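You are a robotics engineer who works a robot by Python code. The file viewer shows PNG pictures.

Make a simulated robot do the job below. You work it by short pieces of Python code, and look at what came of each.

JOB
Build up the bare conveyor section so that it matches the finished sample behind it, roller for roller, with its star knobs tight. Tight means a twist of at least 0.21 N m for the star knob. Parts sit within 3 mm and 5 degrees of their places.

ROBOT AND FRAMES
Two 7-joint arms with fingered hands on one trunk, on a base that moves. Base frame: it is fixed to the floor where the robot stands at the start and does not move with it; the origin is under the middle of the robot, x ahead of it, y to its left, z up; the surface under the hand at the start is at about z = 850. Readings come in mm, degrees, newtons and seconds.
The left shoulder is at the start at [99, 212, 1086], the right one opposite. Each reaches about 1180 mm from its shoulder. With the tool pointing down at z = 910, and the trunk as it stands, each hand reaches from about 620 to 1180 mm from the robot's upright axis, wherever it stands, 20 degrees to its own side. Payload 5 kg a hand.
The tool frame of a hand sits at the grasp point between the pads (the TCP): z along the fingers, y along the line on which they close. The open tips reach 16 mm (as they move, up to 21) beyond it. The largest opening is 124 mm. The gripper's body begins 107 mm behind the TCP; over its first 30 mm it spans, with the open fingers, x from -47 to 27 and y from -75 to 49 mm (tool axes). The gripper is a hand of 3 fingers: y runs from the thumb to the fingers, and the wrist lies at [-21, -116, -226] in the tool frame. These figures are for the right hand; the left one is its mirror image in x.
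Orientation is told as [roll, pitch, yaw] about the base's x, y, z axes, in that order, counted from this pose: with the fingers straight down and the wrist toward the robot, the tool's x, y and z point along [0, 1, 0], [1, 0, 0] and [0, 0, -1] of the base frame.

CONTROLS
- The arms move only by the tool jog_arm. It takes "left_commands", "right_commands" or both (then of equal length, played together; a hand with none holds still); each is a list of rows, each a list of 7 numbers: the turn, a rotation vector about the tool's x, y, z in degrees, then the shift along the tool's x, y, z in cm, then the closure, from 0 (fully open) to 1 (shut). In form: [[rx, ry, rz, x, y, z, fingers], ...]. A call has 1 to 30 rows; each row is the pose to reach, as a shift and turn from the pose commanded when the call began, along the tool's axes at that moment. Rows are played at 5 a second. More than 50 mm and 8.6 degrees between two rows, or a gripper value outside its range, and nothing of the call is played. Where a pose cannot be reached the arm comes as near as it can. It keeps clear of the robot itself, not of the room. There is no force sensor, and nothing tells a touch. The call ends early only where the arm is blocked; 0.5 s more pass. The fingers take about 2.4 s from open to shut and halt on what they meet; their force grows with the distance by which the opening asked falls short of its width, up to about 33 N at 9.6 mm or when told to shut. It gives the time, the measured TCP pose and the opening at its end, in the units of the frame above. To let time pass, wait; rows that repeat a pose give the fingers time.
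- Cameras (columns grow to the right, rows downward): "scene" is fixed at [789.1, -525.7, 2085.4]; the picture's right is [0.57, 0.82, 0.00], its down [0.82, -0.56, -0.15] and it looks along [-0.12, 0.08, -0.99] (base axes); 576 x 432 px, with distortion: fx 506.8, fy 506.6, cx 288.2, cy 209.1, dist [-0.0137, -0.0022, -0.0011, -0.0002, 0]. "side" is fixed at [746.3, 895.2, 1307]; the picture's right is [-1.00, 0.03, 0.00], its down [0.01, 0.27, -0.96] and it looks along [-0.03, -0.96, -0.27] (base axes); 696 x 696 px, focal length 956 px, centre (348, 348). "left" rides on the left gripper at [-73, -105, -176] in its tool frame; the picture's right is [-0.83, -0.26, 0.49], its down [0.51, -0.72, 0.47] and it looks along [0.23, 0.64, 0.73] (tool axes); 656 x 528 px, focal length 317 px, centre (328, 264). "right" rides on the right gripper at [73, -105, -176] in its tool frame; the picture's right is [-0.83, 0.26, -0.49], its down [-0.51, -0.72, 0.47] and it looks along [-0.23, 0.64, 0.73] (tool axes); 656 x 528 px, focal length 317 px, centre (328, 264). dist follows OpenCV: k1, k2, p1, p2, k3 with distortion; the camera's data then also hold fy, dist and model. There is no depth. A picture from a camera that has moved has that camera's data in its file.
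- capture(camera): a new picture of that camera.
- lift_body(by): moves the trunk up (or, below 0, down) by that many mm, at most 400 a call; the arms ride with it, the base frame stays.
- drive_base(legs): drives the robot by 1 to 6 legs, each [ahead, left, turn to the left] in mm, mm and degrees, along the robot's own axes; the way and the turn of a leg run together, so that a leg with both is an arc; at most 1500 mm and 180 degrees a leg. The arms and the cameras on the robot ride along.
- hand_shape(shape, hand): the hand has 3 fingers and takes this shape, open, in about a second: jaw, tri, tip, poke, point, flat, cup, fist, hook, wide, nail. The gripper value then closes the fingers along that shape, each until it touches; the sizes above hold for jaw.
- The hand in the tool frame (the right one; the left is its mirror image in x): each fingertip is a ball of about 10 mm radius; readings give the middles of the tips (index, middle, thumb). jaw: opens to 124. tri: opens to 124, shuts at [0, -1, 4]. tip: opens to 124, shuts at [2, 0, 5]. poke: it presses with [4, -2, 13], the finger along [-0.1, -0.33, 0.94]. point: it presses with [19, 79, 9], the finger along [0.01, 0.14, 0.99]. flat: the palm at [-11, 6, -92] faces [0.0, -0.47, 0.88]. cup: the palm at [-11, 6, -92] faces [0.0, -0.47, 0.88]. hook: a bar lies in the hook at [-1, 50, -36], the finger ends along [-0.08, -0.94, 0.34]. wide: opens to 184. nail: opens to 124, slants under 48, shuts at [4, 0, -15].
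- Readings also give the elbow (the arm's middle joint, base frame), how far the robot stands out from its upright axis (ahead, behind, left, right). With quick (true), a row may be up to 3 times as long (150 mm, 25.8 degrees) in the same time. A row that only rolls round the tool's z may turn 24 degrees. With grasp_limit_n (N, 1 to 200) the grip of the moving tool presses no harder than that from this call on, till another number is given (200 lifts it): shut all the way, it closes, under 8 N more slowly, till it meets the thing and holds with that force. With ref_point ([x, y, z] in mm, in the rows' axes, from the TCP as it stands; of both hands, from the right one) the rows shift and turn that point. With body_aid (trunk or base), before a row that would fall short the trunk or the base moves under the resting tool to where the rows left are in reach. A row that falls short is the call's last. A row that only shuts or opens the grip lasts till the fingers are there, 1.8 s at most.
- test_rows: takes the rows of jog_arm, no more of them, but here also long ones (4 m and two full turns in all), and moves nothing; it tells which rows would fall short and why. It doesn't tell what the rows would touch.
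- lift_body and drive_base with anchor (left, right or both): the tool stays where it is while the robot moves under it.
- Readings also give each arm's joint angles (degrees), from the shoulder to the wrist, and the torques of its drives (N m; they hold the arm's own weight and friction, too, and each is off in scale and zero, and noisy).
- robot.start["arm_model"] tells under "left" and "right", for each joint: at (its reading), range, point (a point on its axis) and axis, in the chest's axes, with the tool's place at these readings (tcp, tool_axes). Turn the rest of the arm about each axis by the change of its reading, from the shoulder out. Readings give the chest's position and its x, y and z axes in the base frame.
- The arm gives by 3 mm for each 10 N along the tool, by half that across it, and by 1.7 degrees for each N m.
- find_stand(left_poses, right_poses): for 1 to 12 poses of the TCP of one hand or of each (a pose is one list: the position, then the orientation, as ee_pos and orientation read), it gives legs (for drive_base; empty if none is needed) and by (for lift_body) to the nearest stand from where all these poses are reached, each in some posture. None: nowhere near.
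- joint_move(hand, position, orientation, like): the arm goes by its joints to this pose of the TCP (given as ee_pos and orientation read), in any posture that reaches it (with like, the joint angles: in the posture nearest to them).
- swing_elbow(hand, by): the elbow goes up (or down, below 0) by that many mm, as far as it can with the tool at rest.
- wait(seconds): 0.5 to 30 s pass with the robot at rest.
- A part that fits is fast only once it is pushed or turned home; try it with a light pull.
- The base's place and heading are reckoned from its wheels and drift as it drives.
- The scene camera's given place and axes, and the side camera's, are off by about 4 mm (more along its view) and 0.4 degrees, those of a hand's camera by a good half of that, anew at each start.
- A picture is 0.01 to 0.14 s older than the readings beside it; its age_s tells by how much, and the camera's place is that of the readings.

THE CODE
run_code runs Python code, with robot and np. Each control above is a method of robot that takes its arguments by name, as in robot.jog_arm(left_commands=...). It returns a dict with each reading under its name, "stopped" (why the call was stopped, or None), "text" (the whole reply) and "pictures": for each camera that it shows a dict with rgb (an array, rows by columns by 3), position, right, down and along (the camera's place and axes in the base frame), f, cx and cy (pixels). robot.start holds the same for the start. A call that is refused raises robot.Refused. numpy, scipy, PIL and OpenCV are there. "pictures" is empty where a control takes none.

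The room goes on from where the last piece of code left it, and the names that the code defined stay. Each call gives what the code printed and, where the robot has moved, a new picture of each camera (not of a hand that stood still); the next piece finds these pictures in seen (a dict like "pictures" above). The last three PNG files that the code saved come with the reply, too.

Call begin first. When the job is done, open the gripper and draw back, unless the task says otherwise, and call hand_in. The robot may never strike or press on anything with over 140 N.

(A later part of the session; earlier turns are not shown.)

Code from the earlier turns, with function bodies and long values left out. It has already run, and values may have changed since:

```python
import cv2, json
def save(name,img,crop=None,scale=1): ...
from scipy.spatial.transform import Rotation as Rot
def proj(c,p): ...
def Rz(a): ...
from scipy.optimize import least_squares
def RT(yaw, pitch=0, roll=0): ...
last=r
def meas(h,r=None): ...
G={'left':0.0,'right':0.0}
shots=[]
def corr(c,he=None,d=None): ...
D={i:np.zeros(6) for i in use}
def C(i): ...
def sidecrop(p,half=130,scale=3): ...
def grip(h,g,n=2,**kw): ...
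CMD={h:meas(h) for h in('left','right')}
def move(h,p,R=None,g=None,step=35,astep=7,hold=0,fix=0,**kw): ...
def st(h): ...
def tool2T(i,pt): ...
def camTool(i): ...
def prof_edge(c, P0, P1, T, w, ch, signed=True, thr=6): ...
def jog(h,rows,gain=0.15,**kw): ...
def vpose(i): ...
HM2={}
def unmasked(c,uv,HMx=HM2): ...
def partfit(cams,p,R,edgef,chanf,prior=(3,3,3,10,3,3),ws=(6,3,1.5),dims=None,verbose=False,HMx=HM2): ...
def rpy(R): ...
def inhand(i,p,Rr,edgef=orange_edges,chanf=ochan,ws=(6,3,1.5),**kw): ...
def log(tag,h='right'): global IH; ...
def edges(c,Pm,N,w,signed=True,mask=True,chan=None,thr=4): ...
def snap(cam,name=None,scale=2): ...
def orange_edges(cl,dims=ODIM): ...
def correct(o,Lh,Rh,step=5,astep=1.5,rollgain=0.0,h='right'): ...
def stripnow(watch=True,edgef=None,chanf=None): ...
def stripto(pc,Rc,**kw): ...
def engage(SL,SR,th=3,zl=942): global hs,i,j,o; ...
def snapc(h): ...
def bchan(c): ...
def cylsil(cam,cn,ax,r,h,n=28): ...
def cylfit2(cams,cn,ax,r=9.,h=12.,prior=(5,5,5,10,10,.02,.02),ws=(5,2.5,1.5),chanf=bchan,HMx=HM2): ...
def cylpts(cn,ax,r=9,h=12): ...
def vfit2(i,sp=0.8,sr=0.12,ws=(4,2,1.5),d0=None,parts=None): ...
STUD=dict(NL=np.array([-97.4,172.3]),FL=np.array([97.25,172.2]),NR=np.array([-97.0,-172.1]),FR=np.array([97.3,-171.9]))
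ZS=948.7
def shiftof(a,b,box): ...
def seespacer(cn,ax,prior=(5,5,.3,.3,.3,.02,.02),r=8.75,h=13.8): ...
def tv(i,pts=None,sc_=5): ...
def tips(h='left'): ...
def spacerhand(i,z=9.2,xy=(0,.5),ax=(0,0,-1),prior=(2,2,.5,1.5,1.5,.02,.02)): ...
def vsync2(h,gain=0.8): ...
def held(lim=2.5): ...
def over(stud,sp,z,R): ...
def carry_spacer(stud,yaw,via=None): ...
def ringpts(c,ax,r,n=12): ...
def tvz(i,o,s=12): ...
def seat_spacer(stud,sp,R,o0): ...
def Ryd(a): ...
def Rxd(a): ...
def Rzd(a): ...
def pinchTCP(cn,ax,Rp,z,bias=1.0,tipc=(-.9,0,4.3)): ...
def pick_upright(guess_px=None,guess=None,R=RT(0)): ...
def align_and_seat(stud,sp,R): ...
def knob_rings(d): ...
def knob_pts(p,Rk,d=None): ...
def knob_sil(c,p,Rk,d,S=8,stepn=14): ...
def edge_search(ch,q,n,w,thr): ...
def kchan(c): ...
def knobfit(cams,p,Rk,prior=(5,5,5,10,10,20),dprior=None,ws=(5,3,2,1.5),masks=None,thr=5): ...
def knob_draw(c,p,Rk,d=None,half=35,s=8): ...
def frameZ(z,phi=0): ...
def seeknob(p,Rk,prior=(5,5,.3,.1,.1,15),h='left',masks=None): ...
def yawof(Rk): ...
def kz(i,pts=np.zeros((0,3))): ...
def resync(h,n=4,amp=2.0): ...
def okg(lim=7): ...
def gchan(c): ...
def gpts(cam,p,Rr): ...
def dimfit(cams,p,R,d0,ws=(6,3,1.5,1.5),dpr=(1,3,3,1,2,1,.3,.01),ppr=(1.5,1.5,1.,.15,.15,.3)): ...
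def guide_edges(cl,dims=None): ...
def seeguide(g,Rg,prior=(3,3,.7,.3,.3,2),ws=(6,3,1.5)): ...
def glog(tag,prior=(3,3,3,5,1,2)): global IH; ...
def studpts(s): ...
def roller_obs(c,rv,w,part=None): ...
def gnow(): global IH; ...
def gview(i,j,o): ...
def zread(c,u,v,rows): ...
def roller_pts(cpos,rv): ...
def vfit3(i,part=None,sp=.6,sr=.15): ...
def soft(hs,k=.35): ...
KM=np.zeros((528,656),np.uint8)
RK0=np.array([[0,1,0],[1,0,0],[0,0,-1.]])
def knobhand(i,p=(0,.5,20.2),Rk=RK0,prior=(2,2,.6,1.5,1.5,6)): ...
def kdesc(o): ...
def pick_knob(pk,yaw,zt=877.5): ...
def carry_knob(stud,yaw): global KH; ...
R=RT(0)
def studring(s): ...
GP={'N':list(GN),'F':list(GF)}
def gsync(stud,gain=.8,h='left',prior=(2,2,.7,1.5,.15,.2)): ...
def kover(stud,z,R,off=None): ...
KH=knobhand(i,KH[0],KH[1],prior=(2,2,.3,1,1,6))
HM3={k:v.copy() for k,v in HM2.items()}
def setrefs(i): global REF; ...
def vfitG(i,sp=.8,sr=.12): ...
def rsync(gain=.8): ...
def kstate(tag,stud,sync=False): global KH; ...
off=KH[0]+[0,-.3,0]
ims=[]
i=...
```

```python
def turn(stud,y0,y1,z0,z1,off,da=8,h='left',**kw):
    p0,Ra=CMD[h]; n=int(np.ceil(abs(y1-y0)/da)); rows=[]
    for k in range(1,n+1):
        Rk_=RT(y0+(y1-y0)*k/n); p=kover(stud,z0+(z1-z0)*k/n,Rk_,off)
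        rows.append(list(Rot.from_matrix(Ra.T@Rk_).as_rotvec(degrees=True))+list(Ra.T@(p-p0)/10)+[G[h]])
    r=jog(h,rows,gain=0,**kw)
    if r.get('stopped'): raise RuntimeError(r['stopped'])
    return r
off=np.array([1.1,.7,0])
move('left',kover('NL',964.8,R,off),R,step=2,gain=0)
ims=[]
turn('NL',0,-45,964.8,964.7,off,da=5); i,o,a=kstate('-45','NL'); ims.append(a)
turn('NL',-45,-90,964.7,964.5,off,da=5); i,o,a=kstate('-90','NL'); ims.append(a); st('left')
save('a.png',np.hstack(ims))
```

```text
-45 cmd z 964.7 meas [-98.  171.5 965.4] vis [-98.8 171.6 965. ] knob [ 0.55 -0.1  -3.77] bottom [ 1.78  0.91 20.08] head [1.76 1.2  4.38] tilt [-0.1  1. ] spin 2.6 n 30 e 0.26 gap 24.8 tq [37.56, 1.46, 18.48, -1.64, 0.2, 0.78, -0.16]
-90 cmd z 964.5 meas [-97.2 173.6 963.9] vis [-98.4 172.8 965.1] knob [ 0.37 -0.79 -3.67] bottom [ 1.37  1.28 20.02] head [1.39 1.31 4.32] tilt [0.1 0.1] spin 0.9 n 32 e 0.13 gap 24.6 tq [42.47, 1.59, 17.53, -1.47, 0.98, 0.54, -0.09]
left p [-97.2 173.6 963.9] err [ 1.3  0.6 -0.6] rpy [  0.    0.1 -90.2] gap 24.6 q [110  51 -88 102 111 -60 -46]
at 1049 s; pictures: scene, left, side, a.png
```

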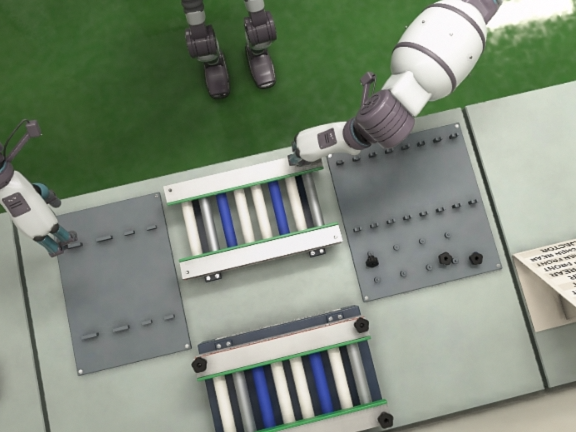

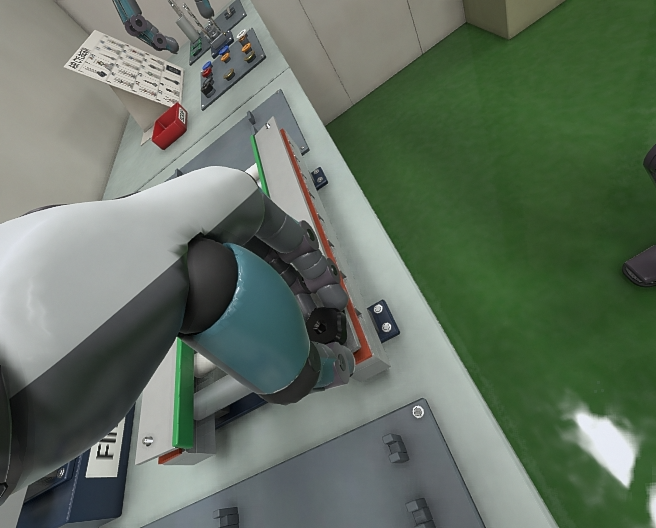

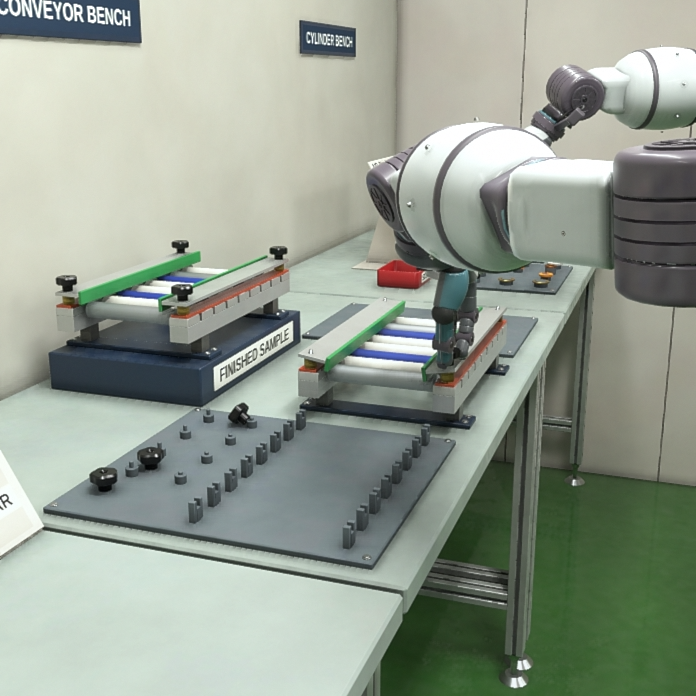

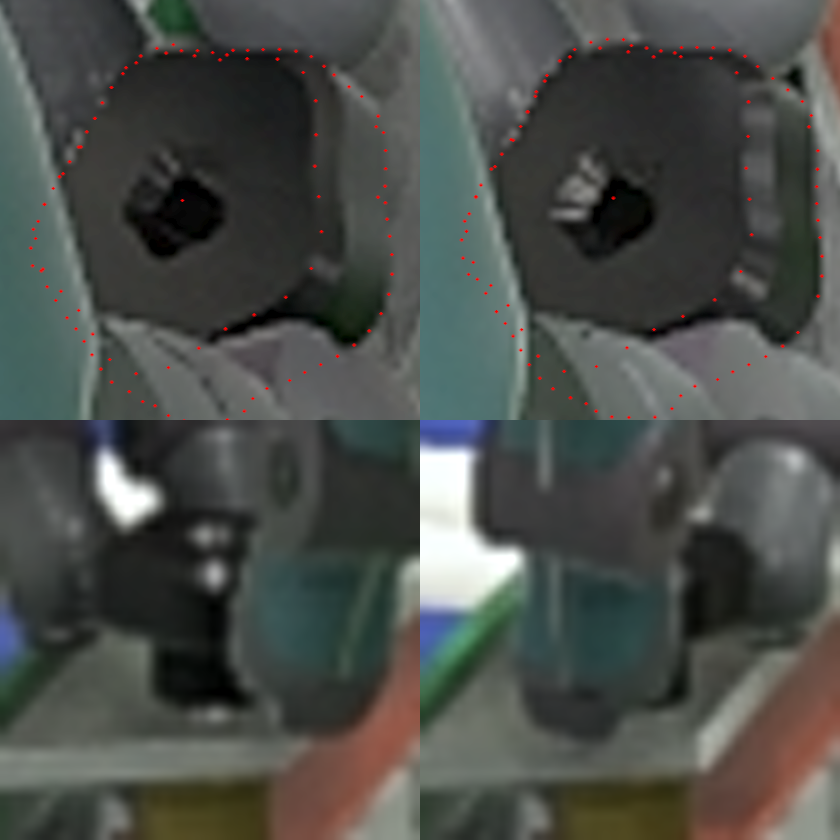

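```python
def hubrow(stud,show=True):
    i=snap('side'); c=C(i); s=np.array(STUD[stud]); d=c['position'][:2]-s; d/=np.linalg.norm(d)
    o=knobfit([c],np.array([*s,ZK[stud]]),Rz(KA_[stud]),prior=(1,1,2,.01,.01,.01),ws=(2.5,1.5,1.2),thr=6)
    return i,o
def knobfree(stud,zg,ang):
    i=snapc('left'); vfitG(i)
    o=knobfit([C(i)],np.array([*STUD[stud],zg]),Rz(ang),prior=(.4,.4,2,.5,.5,15),ws=(4,2.5,1.5),masks=[KM],thr=4)
    print('knob',np.round(o[0]-[*STUD[stud],0],2),'ang',round(yawof(o[1]),1),'tilt',np.round(np.degrees(o[1][:2,2]),1),o[3:])
    return i,o
move('left',kover('NL',965.5,RT(-90),off),RT(-90),step=2,gain=0)
grip('left',0.66,3)
turn('NL',-90,0,965.5,965.5,off,da=8)
i,o=knobfree('NL',945.5,-90); a=knob_draw(C(i),o[0],o[1]); b=sidecrop(np.array([*STUD['NL'],953]),28,10)
save('a.png',np.hstack([a,b]))
```

```text
knob [ -0.14   0.3  946.14] ang -89.5 tilt [-0.   0.2] (33, 0.17)
at 1054 s; pictures: scene, left, side, a.png
```

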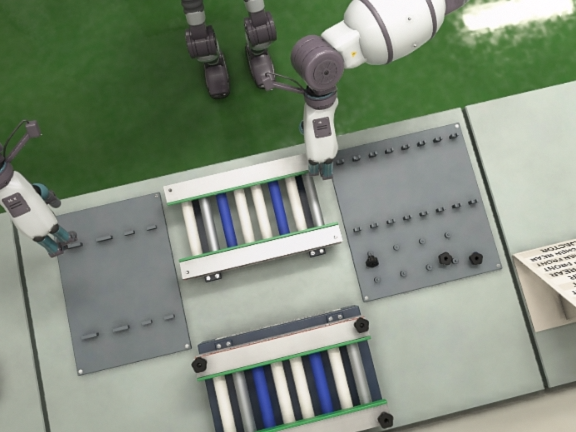

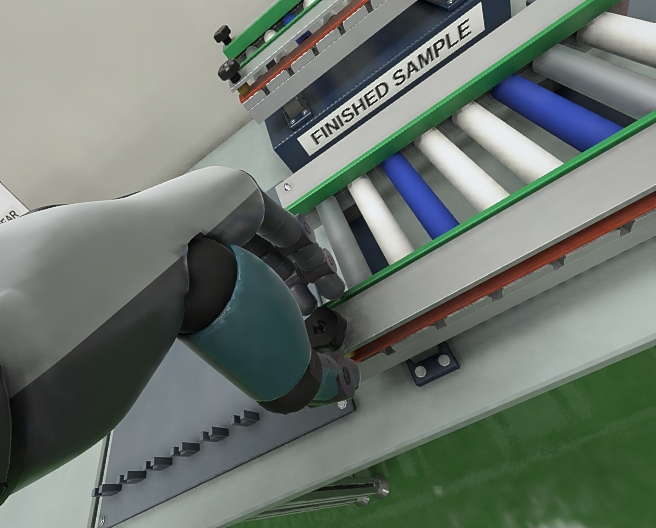

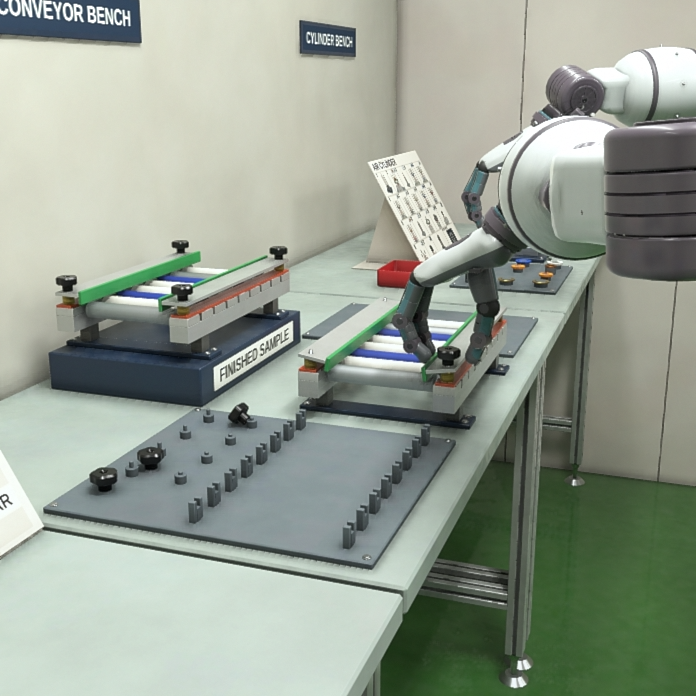

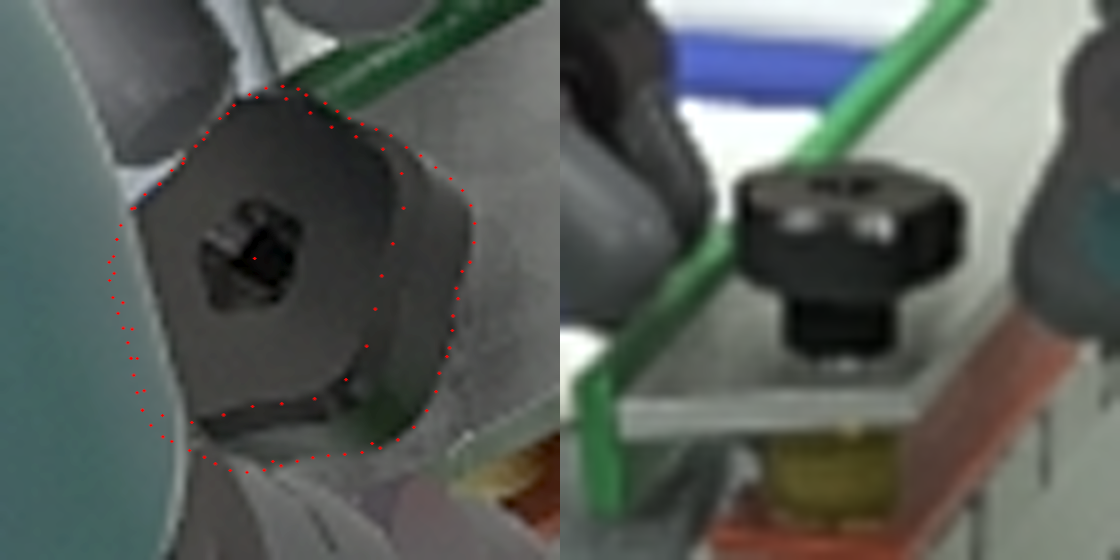

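```python
def curyaw(h='left'):
    Rc=CMD[h][1]; return np.degrees(np.arctan2(Rc[1,1],Rc[0,1]))
def sidez(stud,ang,zg):
    i=snap('side'); c=C(i)
    o=knobfit([c],np.array([*STUD[stud],zg]),Rz(ang),prior=(.7,.01,2,.01,.01,.01),ws=(2.5,1.5,1.2),thr=6)
    return i,o
def stroke(stud,y0,y1,z,dz,off,force=10,da=8,press=.8):
    global KH
    turn(stud,curyaw(),y0,CMD['left'][0][2],z,off,da=8)
    grip('left',1.0,3,grasp_limit_n=force)
    i0=snap('left'); o0=knobhand(i0,np.array([1,.7,z-ZK[stud]]),RK0,prior=(2,2,.5,1,1,10))
    turn(stud,y0,y1,z-press,z-press-dz,off,da=da)
    i1=snap('left'); o1=knobhand(i1,o0[0],o0[1],prior=(2,2,.5,1,1,10)); tq=last['left_joint torques']
    sp=lambda o:np.degrees(np.arctan2(o[1][0,0],o[1][1,0]))
    print('spin',round(sp(o0),1),'->',round(sp(o1),1),'pos',np.round(o0[0],1),np.round(o1[0],1),'gap',tips()[0],'tq',tq[4:])
    move('left',kover(stud,z-dz,RT(y1),off),RT(y1),gain=0)
    grip('left',0.66,3)
    return i0,i1,o0,o1
ZK={'NL':946.0}; ims=[]
i,o=sidez('NL',-90,946); print(o[0],o[3:]); ims.append(sidecrop(np.array([*STUD['NL'],953]),28,10))
for k in range(2):
    stroke('NL',54,-90,965.3,.4,off)
    turn('NL',-90,0,965,965,off)
    i,o=sidez('NL',-90,ZK['NL']); print(o[0],o[3:]); ims.append(sidecrop(np.array([*STUD['NL'],953]),28,10))
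    knobfree('NL',ZK['NL'],-90)
save('a.png',np.hstack(ims))
```

```text
[-96.69 172.3  945.58] (38, 0.4)
spin 1.8 -> 3.9 pos [ 1.   1.5 19.4] [ 1.8  1.3 19.3] gap 21.7 tq [1.15, 0.66, -0.06]
[-96.7  172.3  944.97] (34, 0.45)
knob [ -0.19   0.33 945.46] ang -89.1 tilt [-0.   0.2] (33, 0.22)
spin 0.4 -> 4.1 pos [ 0.6  1.2 19.4] [ 0.2  0.4 19.4] gap 21.9 tq [0.91, 1.37, -0.18]
[-96.74 172.3  944.53] (38, 0.43)
knob [  0.02  -0.13 944.72] ang -87.4 tilt [0.1 0.1] (38, 0.25)
at 1080 s; pictures: scene, side, a.png
```

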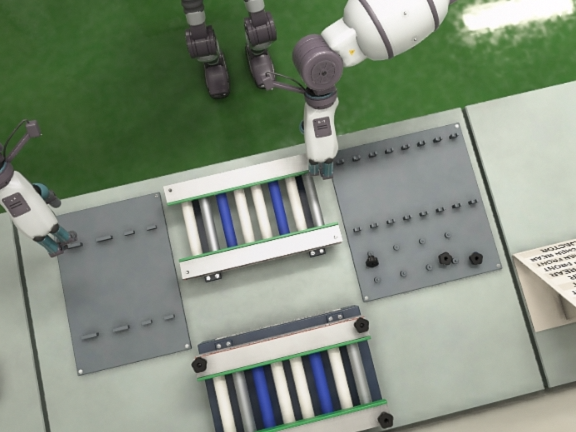

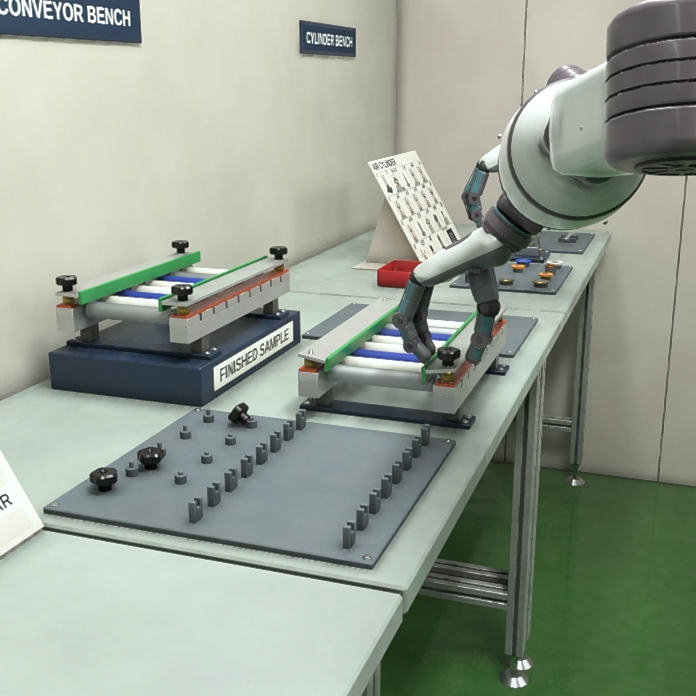

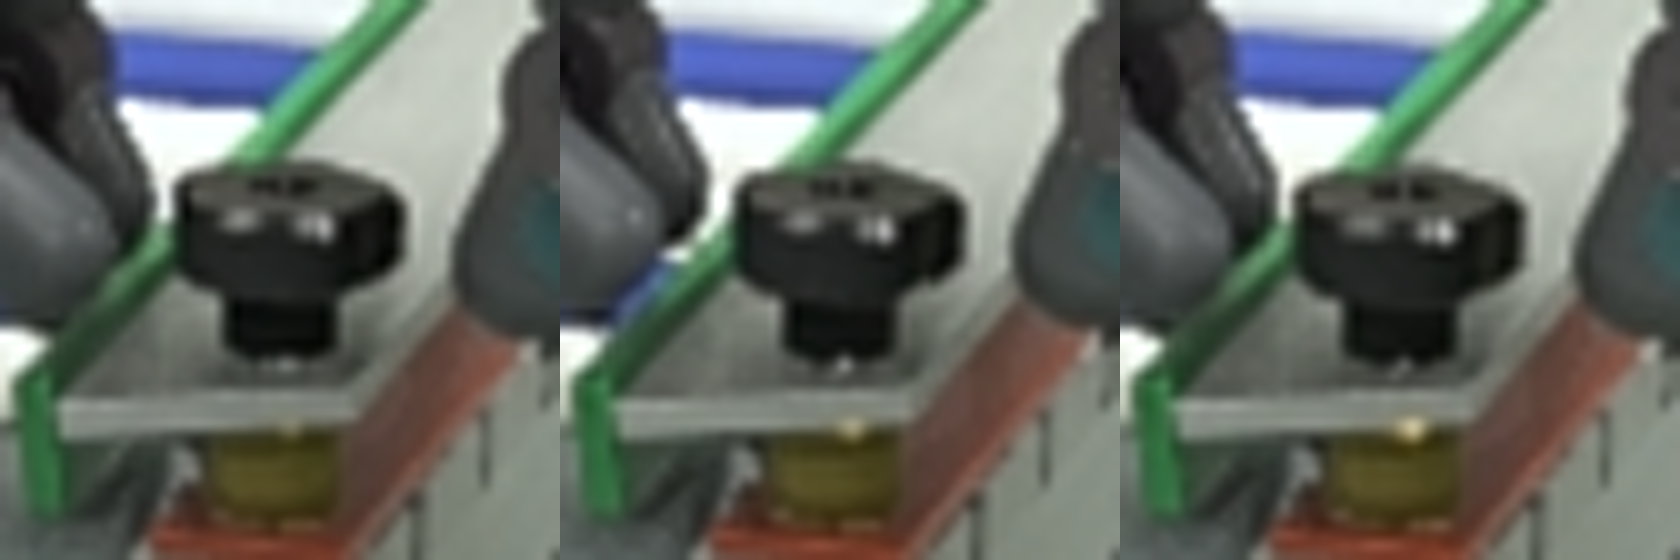

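```python
KANG={'NL':-87.4}; ZK['NL']=944.6
def knobfree(stud,zg,ang):
    i=snapc('left'); vfitG(i); best=None
    for a0 in (ang,ang+24,ang+48):
        o=knobfit([C(i)],np.array([*STUD[stud],zg]),Rz(a0),prior=(.4,.4,1.5,.3,.3,25),ws=(4,2.5,1.5),masks=[KM],thr=4)
        sc=o[3]/(o[4]+.15)
        if best is None or sc>best[0]*1.15: best=(sc,o)
    o=best[1]; print('knob',np.round(o[0]-[*STUD[stud],0],2),'ang',round(yawof(o[1]),1),o[3:])
    return i,o
def railroll(i,k):
    oo=partfit([C(i)],GP[k][0],GP[k][1],guide_edges,gchan,prior=(1,1,1.5,5,.3,.2),ws=(4,2,1.5),HMx=HM3); GP[k]=[oo[0],oo[1]]
    print('rail',k,np.round(oo[0],1),'roll',round(np.degrees(np.arcsin(oo[1][2,1])),1),'pitch',round(np.degrees(np.arcsin(oo[1][2,0])),2),oo[2:]); return oo
def cycle(stud,ymax=66,y1=-90,ylook=0,force=10,z=None):
    a=KANG[stud]; y0=ymax-((ymax-a)%72); z=max(ZK[stud]+19.7,964.2) if z is None else z
    dz=(y0-y1)/360*1.25
    i0,i1,o0,o1=stroke(stud,y0,y1,z,dz,off,force=force)
    turn(stud,y1,ylook,z-dz,z,off)
    i,o=knobfree(stud,ZK[stud]-dz,y1+np.degrees(np.arctan2(o1[1][0,0],o1[1][1,0]))); lag=(yawof(o[1])-y1+36)%72-36
    KANG[stud]=yawof(o[1]); ZK[stud]=o[0][2]; print('y0',round(y0,1),'lag',round(lag,1),'q',np.round(last['left_joint angles']).tolist(),'elbow z',last['left_elbow'][2])
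    oo=railroll(i,stud[0]); REF[:]=[tuple(GP[k]) if k==stud[0] else r for k,r in zip('NF',REF)]
    return lag,np.vstack([knob_draw(C(i),o[0],o[1])[70:490,70:490],sidecrop(np.array([*STUD[stud],950]),21,10)])
ims=[]
for k in range(4):
    lag,a=cycle('NL'); ims.append(a)
    if abs(lag)>10: break
save('a.png',np.hstack(ims))
```

```text
spin 0.3 -> 3.7 pos [ 1.3  1.7 19.7] [ 1.1  0.4 19.7] gap 22.6 tq [0.88, 0.37, -0.05]
knob [  0.05  -0.09 943.8 ] ang -87.0 (37, 0.24)
y0 56.6 lag 3.0 q [132.0, 47.0, -115.0, 123.0, 52.0, -67.0, 88.0] elbow z 1317.0
rail N [-97.2  -0.5 943.3] roll -8.5 pitch 0.01 (68, 0.06)
spin -1.3 -> 4.7 pos [ 1.2  2.1 20.3] [ 2.1  1.3 20.3] gap 24.5 tq [0.83, 0.78, 0.02]
knob [ -0.17   0.61 944.07] ang -89.9 (35, 0.22)
y0 57.0 lag 0.1 q [133.0, 46.0, -117.0, 123.0, 51.0, -65.0, 89.0] elbow z 1331.9
rail N [-97.2  -0.5 943.3] roll -7.4 pitch -0.03 (68, 0.06)
spin 1.3 -> 10.1 pos [ 0.9  1.5 20.2] [ 1.9  0.5 20.1] gap 24.2 tq [0.64, 1.39, -0.13]
knob [  0.02   0.18 944.05] ang -80.7 (36, 0.23)
y0 54.1 lag 9.3 q [135.0, 46.0, -118.0, 123.0, 52.0, -65.0, 90.0] elbow z 1336.4
rail N [-97.2  -0.5 943.3] roll -6.5 pitch -0.0 (67, 0.05)
spin -0.6 -> 2.1 pos [ 0.5  1.9 20.2] [ 1.1  1.1 20.1] gap 22.4 tq [1.36, 0.91, -0.22]
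knob [ -0.09   0.41 943.28] ang -89.1 (35, 0.26)
y0 63.3 lag 0.9 q [132.0, 46.0, -118.0, 123.0, 51.0, -65.0, 90.0] elbow z 1335.4
rail N [-97.4  -0.5 943.1] roll -4.9 pitch 0.01 (68, 0.06)
at 1134 s; pictures: scene, side, a.png
```

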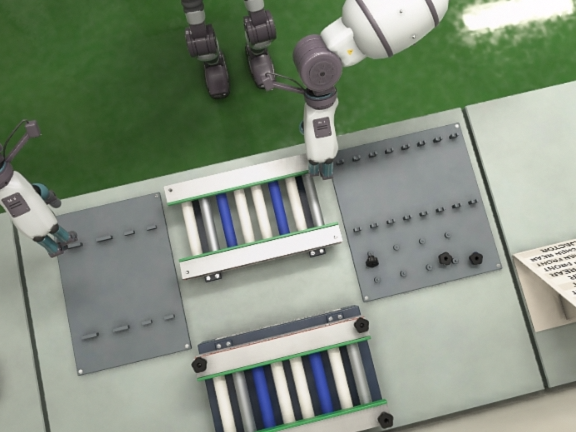

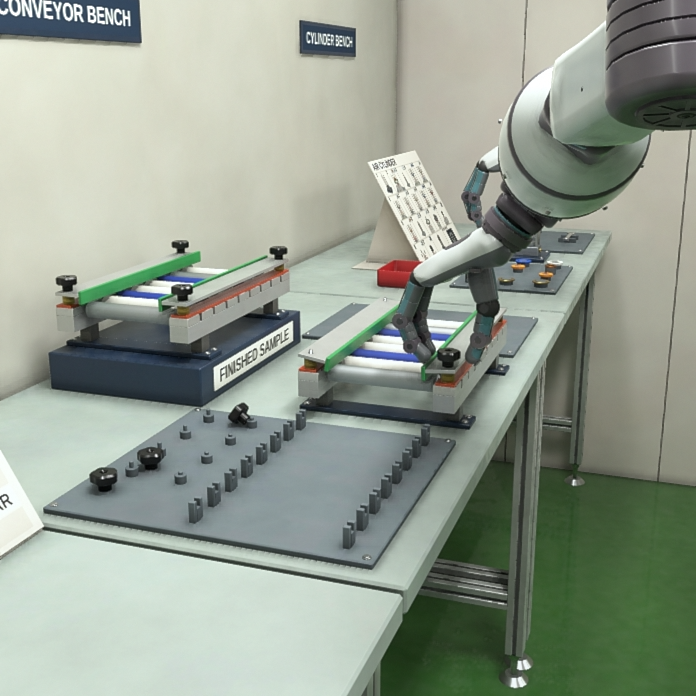

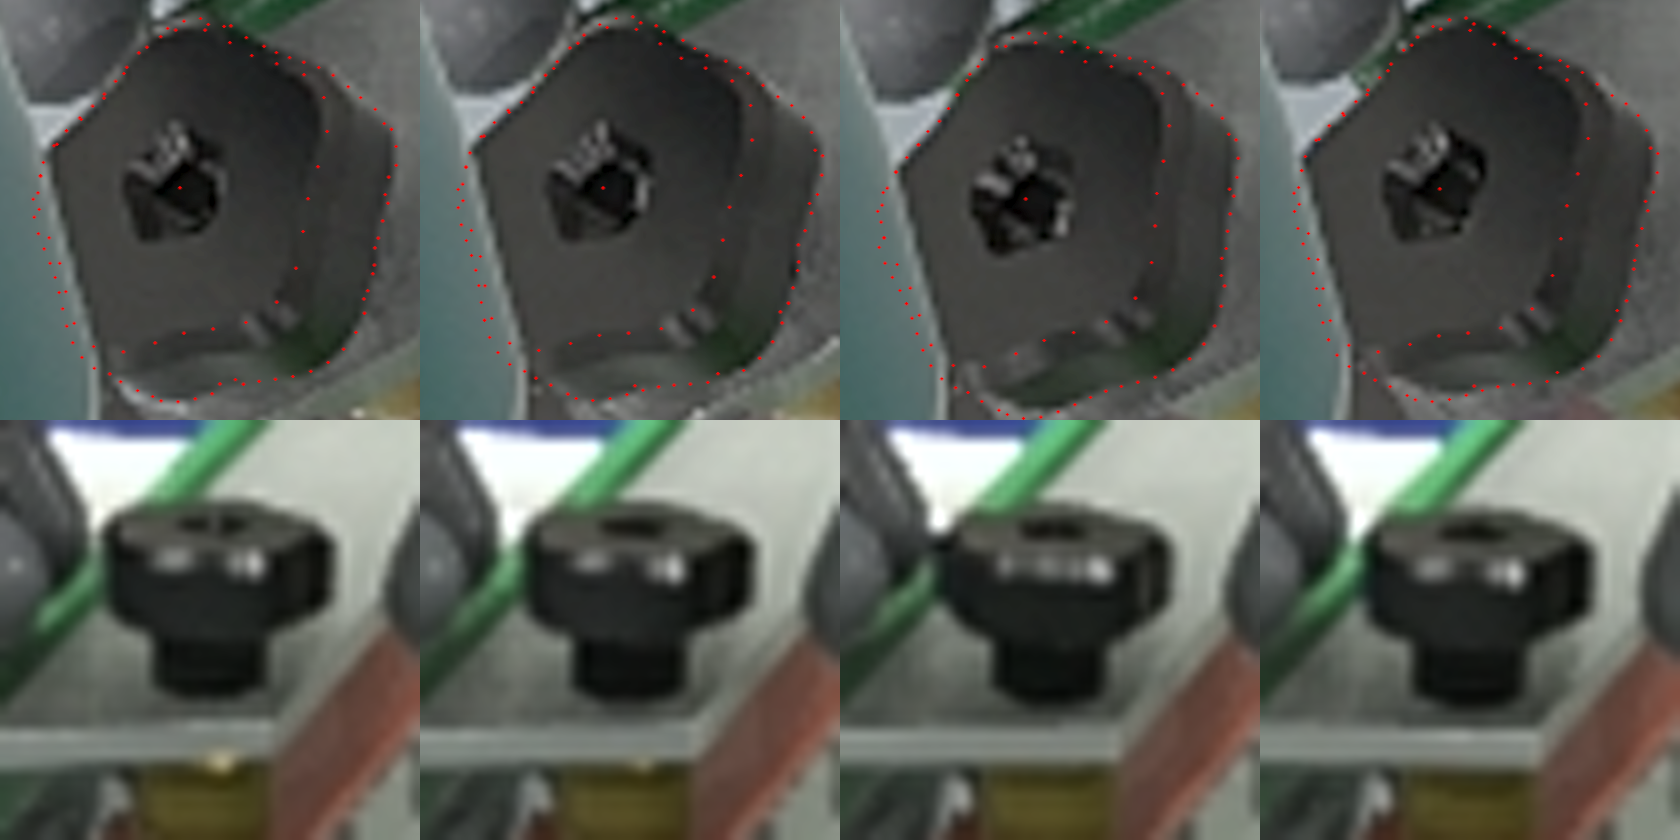

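```python
ims=[]
for k in range(4):
    lag,a=cycle('NL'); ims.append(a)
    if abs(lag)>13: break
save('a.png',np.hstack(ims))
```

```text
spin 2.8 -> 6.6 pos [ 1.   1.8 20.9] [ 1.5  0.4 20.9] gap 22.7 tq [0.88, 0.95, -0.12]
knob [  0.23  -0.28 942.96] ang -87.2 (36, 0.28)
y0 54.9 lag 2.8 q [132.0, 47.0, -116.0, 123.0, 52.0, -66.0, 89.0] elbow z 1321.8
rail N [-97.4  -0.5 943.1] roll -3.7 pitch -0.0 (67, 0.07)
spin 1.3 -> 4.2 pos [ 1.1  1.9 21.2] [ 1.2  0.9 21.2] gap 22.5 tq [1.22, 0.4, -0.02]
knob [  0.16  -0.18 942.46] ang -15.4 (34, 0.23)
y0 56.8 lag 2.6 q [130.0, 47.0, -114.0, 123.0, 51.0, -67.0, 88.0] elbow z 1319.6
rail N [-97.7  -0.5 942.9] roll -1.9 pitch 0.01 (68, 0.06)
spin -0.7 -> 3.8 pos [ 1.1  1.8 21.6] [ 1.2  0.6 21.7] gap 22.9 tq [1.25, 0.48, -0.01]
knob [ -0.11   0.45 942.35] ang -87.5 (33, 0.23)
y0 56.6 lag 2.5 q [130.0, 47.0, -116.0, 123.0, 51.0, -66.0, 89.0] elbow z 1323.7
rail N [-97.7  -0.5 943. ] roll -0.7 pitch -0.01 (68, 0.07)
spin 2.5 -> 17.8 pos [ 0.9  1.4 21.8] [ 1.8 -0.4 21.9] gap 22.3 tq [0.7, 1.03, -0.04]
knob [  0.05   0.09 942.18] ang -67.6 (35, 0.22)
y0 56.5 lag 22.4 q [132.0, 46.0, -117.0, 123.0, 51.0, -66.0, 89.0] elbow z 1324.9
rail N [-97.8  -0.5 943.1] roll -0.7 pitch -0.0 (68, 0.07)
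at 1186 s; pictures: scene, side, a.png
```

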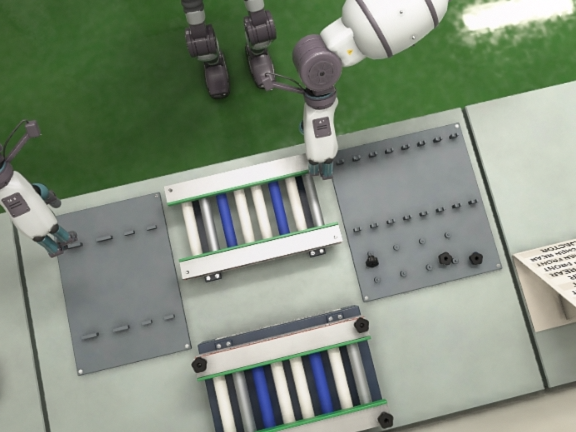

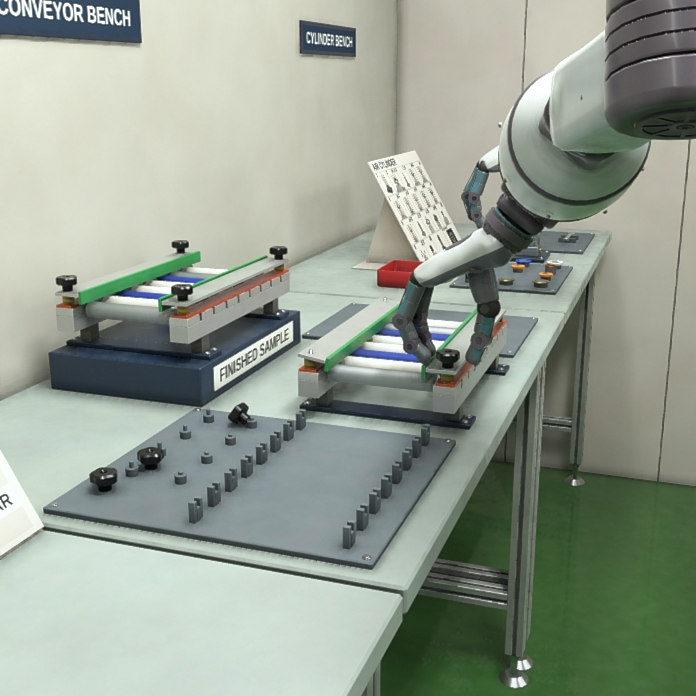

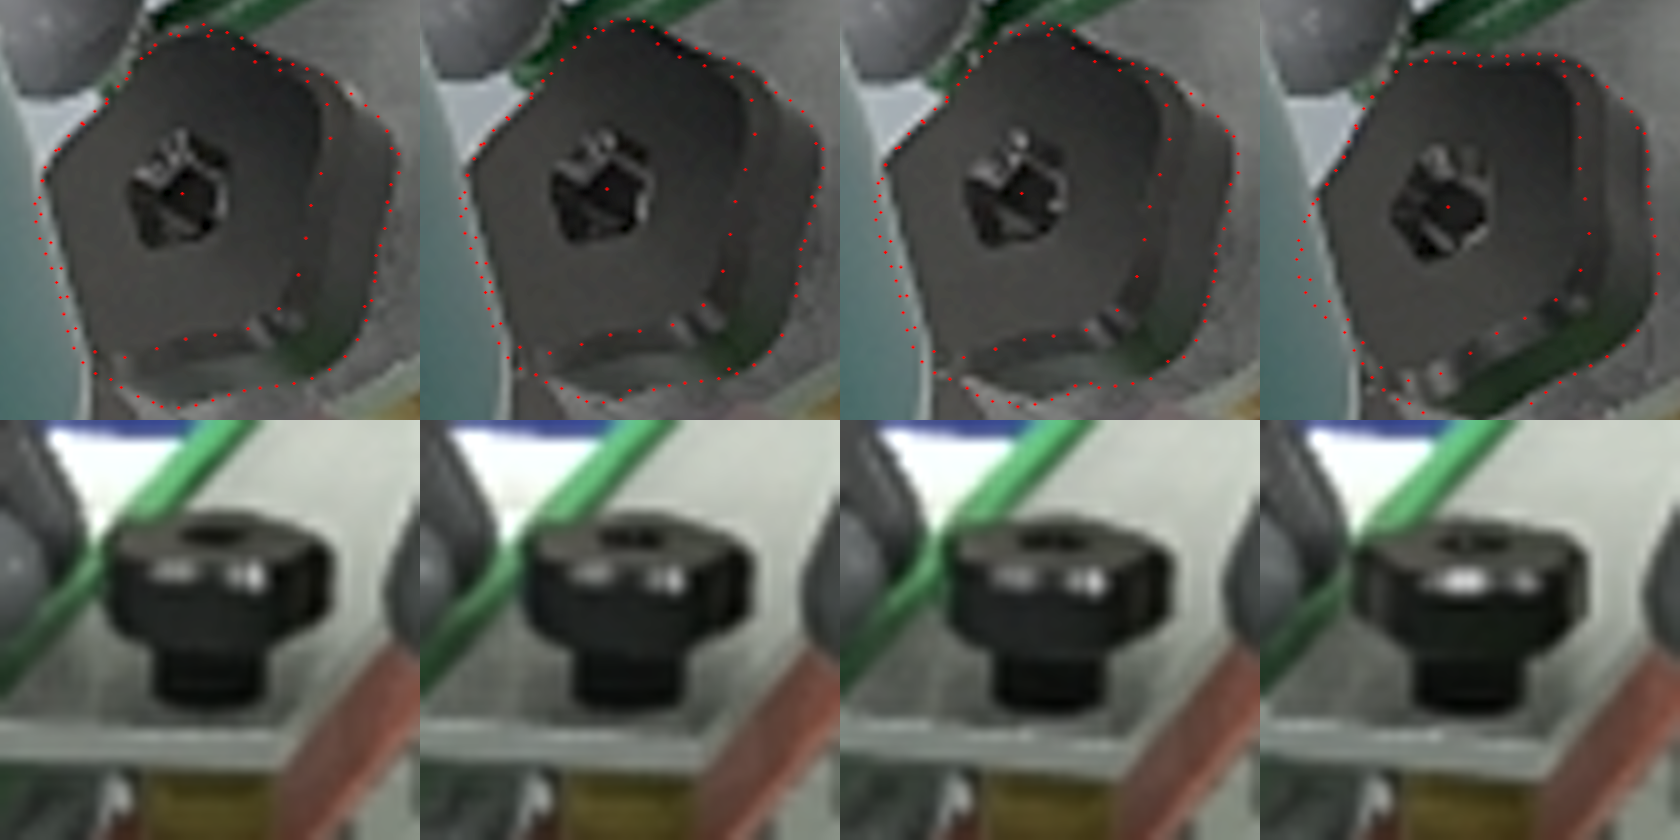

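```python
AM=robot.start['arm_model']
def jac(h='left',r=None):
    r=last if r is None else r; m=AM[h]; q=np.array(r[h+'_joint angles'])-m['at']
    Rr=np.eye(3); t=np.zeros(3); ax=[];pt=[]
    for k in range(7):
        a=Rr@np.array(m['axis'][k]); p=Rr@np.array(m['point'][k])+t; ax.append(a); pt.append(p)
        Q=Rot.from_rotvec(np.radians(q[k])*a/np.linalg.norm(a)).as_matrix(); Rr=Q@Rr; t=Q@(t-p)+p
    tcp=Rr@np.array(m['tcp'])+t; TA=Rr@np.array(m['tool_axes']).T
    ax=np.array(ax)@TA; rr=(tcp-np.array(pt))@TA/1000    # in tool axes
    return np.c_[np.cross(ax,rr),ax]     # tau = J @ (force, torque) exerted by the hand, tool axes
J=jac(); print(np.round(J,3))
```

```text
[[-0.    0.29 -0.61 -1.   -0.   -0.  ]
 [ 0.52  0.09 -0.02  0.   -0.26 -0.97]
 [-0.3   0.19 -0.5  -0.72 -0.67  0.18]
 [-0.28 -0.51  0.05  0.31 -0.08  0.95]
 [-0.02 -0.2   0.1   0.91 -0.26 -0.32]
 [-0.25 -0.01 -0.02 -0.01 -0.8   0.6 ]
 [-0.04  0.02 -0.01 -0.   -0.6  -0.8 ]]
at 1186 s; pictures: none, as the robot has not moved
```

```python
def sweep(stud,y0,y1,z,off,step=4,cam=True):
    out=[]; ys=np.linspace(y0,y1,int(round(abs(y1-y0)/step))+1); o=(np.array([1,1,z-ZK[stud]]),RK0)
    for a,b in zip(ys[:-1],ys[1:]):
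        turn(stud,a,b,z,z,off); tq=np.array(last['left_joint torques']); sp=np.nan
        if cam:
            i=snap('left'); o=knobhand(i,o[0],o[1],prior=(1.5,1.5,.3,.5,.5,10)); sp=np.degrees(np.arctan2(o[1][0,0],o[1][1,0]))
        out.append(dict(y=b,tq=tq,sp=sp,J=jac(),gap=tips()[0],tips=np.array(tips()[1]),pos=o[0],i=len(shots)-1))
    return out
def twist(S,B):
    res=[]
    for s,b in zip(S,B):
        sig=np.array([2.5,2.5,2,1.5,.35,.35,.08]); pr=np.array([6,6,6,.05,.05,2])
        A=np.vstack([s['J']/sig[:,None],np.diag(1/pr)]); w=np.linalg.lstsq(A,np.r_[(s['tq']-b)/sig,np.zeros(6)],rcond=None)[0]; res.append(w)
    return np.array(res)
def base_fit(B):
    y=np.array([b['y'] for b in B]); T=np.array([b['tq'] for b in B]); cf=np.polyfit(y,T,1); return cf,(T-np.outer(y,cf[0])-cf[1]).std(0)
z=964.0; y0=KANG['NL']+72
turn('NL',curyaw(),y0+4,z,z,off); turn('NL',y0+4,y0,z,z,off)
B=sweep('NL',y0,y0-48,z,off,cam=False); cf,sd=base_fit(B); print('noise',sd,'base7',[b['tq'][6] for b in B])
turn('NL',y0-48,y0,z,z,off)
grip('left',1.0,4,grasp_limit_n=20); print(tips())
S=sweep('NL',y0,y0-48,z,off); W=twist(S,[cf[0]*s['y']+cf[1] for s in S])
for s,w in zip(S,W): print(round(s['y'],1),'spin',round(s['sp'],1),'knob',round(s['y']+s['sp'],1),'tq7',s['tq'][6],'F',np.round(w[:3],1),'Tz',round(w[5],2),'gap',s['gap'],s['tips'][:,0])
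save('a.png',np.hstack([kz(S[k]['i']) for k in (0,5,11)]))
```

```text
noise [0.8  0.89 0.87 0.56 0.13 0.13 0.1 ] base7 [np.float64(-0.01), np.float64(0.06), np.float64(0.02), np.float64(-0.14), np.float64(-0.05), np.float64(-0.03), np.float64(-0.02), np.float64(-0.03), np.float64(0.09), np.float64(-0.27), np.float64(0.08), np.float64(0.03)]
(20.7, [[-13.0, 19.6, 4.4], [11.8, 20.8, 5.1], [0.6, -22.8, 4.0]])
0.4 spin 0.8 knob 1.2 tq7 -0.17 F [-0.6 -2.2 -3.2] Tz 0.23 gap 20.7 [-13.   13.2  -0.9]
-3.6 spin 6.4 knob 2.9 tq7 0.05 F [-2.3 -0.3 -1.6] Tz 0.06 gap 21.4 [-13.   12.1  -1.1]
-7.6 spin 5.5 knob -2.1 tq7 -0.12 F [-2.2 -0.9 -2. ] Tz 0.26 gap 21.5 [-12.   13.   -1.1]
-11.6 spin 6.5 knob -5.0 tq7 -0.18 F [-1.2  0.3 -3.5] Tz 0.33 gap 21.4 [-12.   13.   -1.1]
-15.6 spin 5.5 knob -10.0 tq7 -0.29 F [-0.5  0.6 -0.8] Tz 0.39 gap 21.1 [-12.   14.2  -0.4]
-19.6 spin 5.8 knob -13.8 tq7 0.16 F [-0.9 -0.  -0.5] Tz -0.17 gap 21.8 [-12.   13.5  -1.2]
-23.6 spin 4.5 knob -19.1 tq7 -0.08 F [-0.2  0.4 -3.7] Tz 0.15 gap 22.7 [-12.4  12.3   0.1]
-27.6 spin 5.1 knob -22.5 tq7 -0.29 F [ 0.4 -0.7  0.5] Tz 0.29 gap 23.1 [-12.4  11.5   0.1]
-31.6 spin 4.3 knob -27.2 tq7 -0.07 F [-0.6 -1.9 -2.5] Tz 0.09 gap 23.1 [-12.4  11.5   0.1]
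-35.6 spin 6.3 knob -29.2 tq7 -0.13 F [-0.2 -2.5 -1.6] Tz 0.11 gap 23.1 [-12.4  11.5   0.1]
-39.6 spin 7.4 knob -32.1 tq7 -0.19 F [-1.6 -2.5 -2.6] Tz 0.28 gap 23.1 [-12.4  11.5   0.1]
-43.6 spin 7.3 knob -36.3 tq7 -0.16 F [-2.2 -3.9 -1.4] Tz 0.23 gap 23.1 [-12.4  11.5   0.1]
at 1206 s; pictures: scene, left, side, a.png
```

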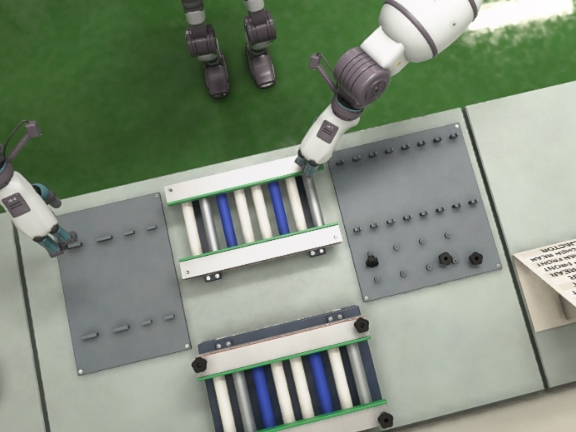

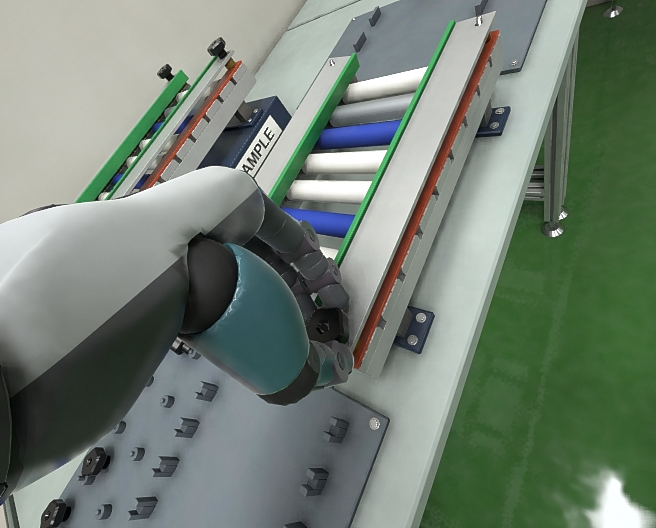

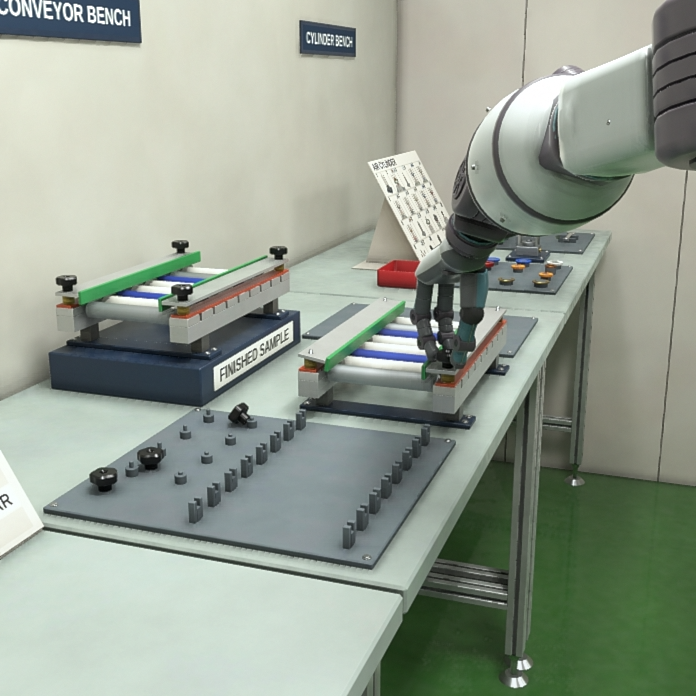

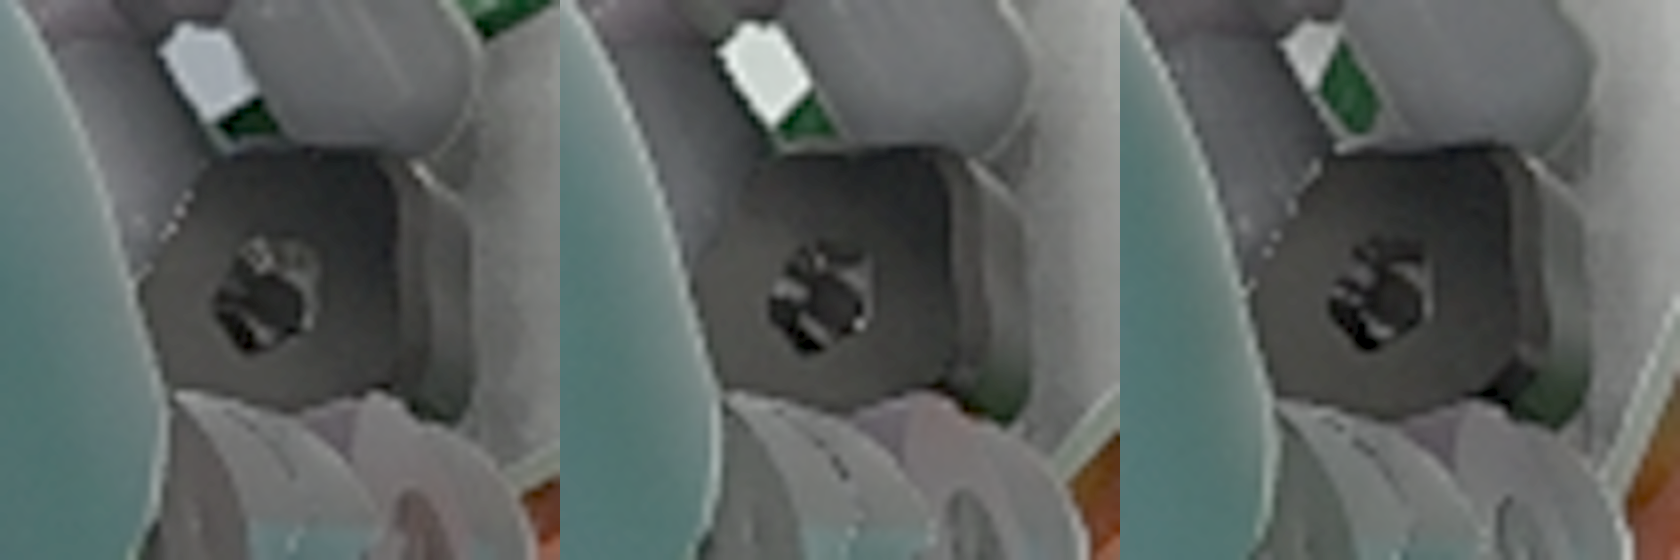

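```python
def show(S,W):
    for s,w in zip(S,W): print(round(s['y'],1),'spin',round(s['sp'],1),'knob',round(s['y']+s['sp'],1),'tq7',s['tq'][6],'F',np.round(w[:3],1),'Tz',round(w[5],2),'gap',s['gap'],s['tips'][:,0])
    print('mean Tz',np.round(W[:,5].mean(),3),'mean tq7',np.round(np.mean([s['tq'][6] for s in S]),3))
ya=curyaw()
S=sweep('NL',ya,-91,z,off)
grip('left',0.66,3)
turn('NL',-91,ya+4,z,z,off); turn('NL',ya+4,ya,z,z,off)
B=sweep('NL',ya,-91,z,off,cam=False); cf,sd=base_fit(B); print('base7',np.mean([b['tq'][6] for b in B]))
W=twist(S,[cf[0]*s['y']+cf[1] for s in S]); show(S,W)
turn('NL',-91,0,z,z,off); i,o=knobfree('NL',ZK['NL'],S[-1]['y']+S[-1]['sp']); KANG['NL']=yawof(o[1])
save('a.png',np.hstack([kz(S[k]['i']) for k in (0,5,11)]))
```

```text
base7 -0.020000000000000004
-47.5 spin 5.3 knob -42.2 tq7 -0.37 F [-0.1 -0.6 -2.1] Tz 0.58 gap 23.1 [-12.4  11.5   0.1]
-51.5 spin 4.0 knob -47.5 tq7 0.08 F [-1.4 -1.3 -1.4] Tz 0.05 gap 21.6 [-13.7  11.5   0.1]
-55.4 spin 5.7 knob -49.8 tq7 -0.15 F [-1.3 -1.2 -1.8] Tz 0.31 gap 21.5 [-13.7  11.5   0.1]
-59.4 spin 6.0 knob -53.4 tq7 -0.19 F [-2.  -2.  -2.5] Tz 0.37 gap 21.5 [-13.7  11.5   0.1]
-63.3 spin 5.8 knob -57.6 tq7 -0.23 F [-2.3  0.  -0.7] Tz 0.43 gap 21.4 [-13.2  11.5   0.1]
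-67.3 spin 7.6 knob -59.7 tq7 0.0 F [-1.1 -2.5 -2.4] Tz 0.04 gap 21.4 [-13.2  11.5   0.1]
-71.2 spin 8.0 knob -63.2 tq7 -0.21 F [-3.4 -2.8 -2.3] Tz 0.4 gap 21.2 [-13.2  11.5   0.1]
-75.2 spin 13.1 knob -62.1 tq7 -0.07 F [-2.9 -2.3 -1.4] Tz 0.16 gap 22.0 [-13.2  11.4  -2.1]
-79.1 spin 10.4 knob -68.8 tq7 0.15 F [-4.5 -2.1 -0.3] Tz -0.05 gap 22.0 [-12.4  11.4  -0.8]
-83.1 spin 11.3 knob -71.8 tq7 -0.21 F [-1.2 -1.1 -0.7] Tz 0.22 gap 22.0 [-12.4  11.4  -1. ]
-87.0 spin 10.5 knob -76.5 tq7 -0.34 F [-2.5 -2.2 -1.8] Tz 0.43 gap 22.0 [-12.4  11.4  -1. ]
-91.0 spin 13.2 knob -77.8 tq7 -0.14 F [-2.8 -3.2 -2. ] Tz 0.16 gap 21.9 [-12.4  11.4   0.5]
mean Tz 0.259 mean tq7 -0.14
knob [  0.23  -0.41 942.19] ang -80.3 (39, 0.1)
at 1230 s; pictures: scene, left, side, a.png
```

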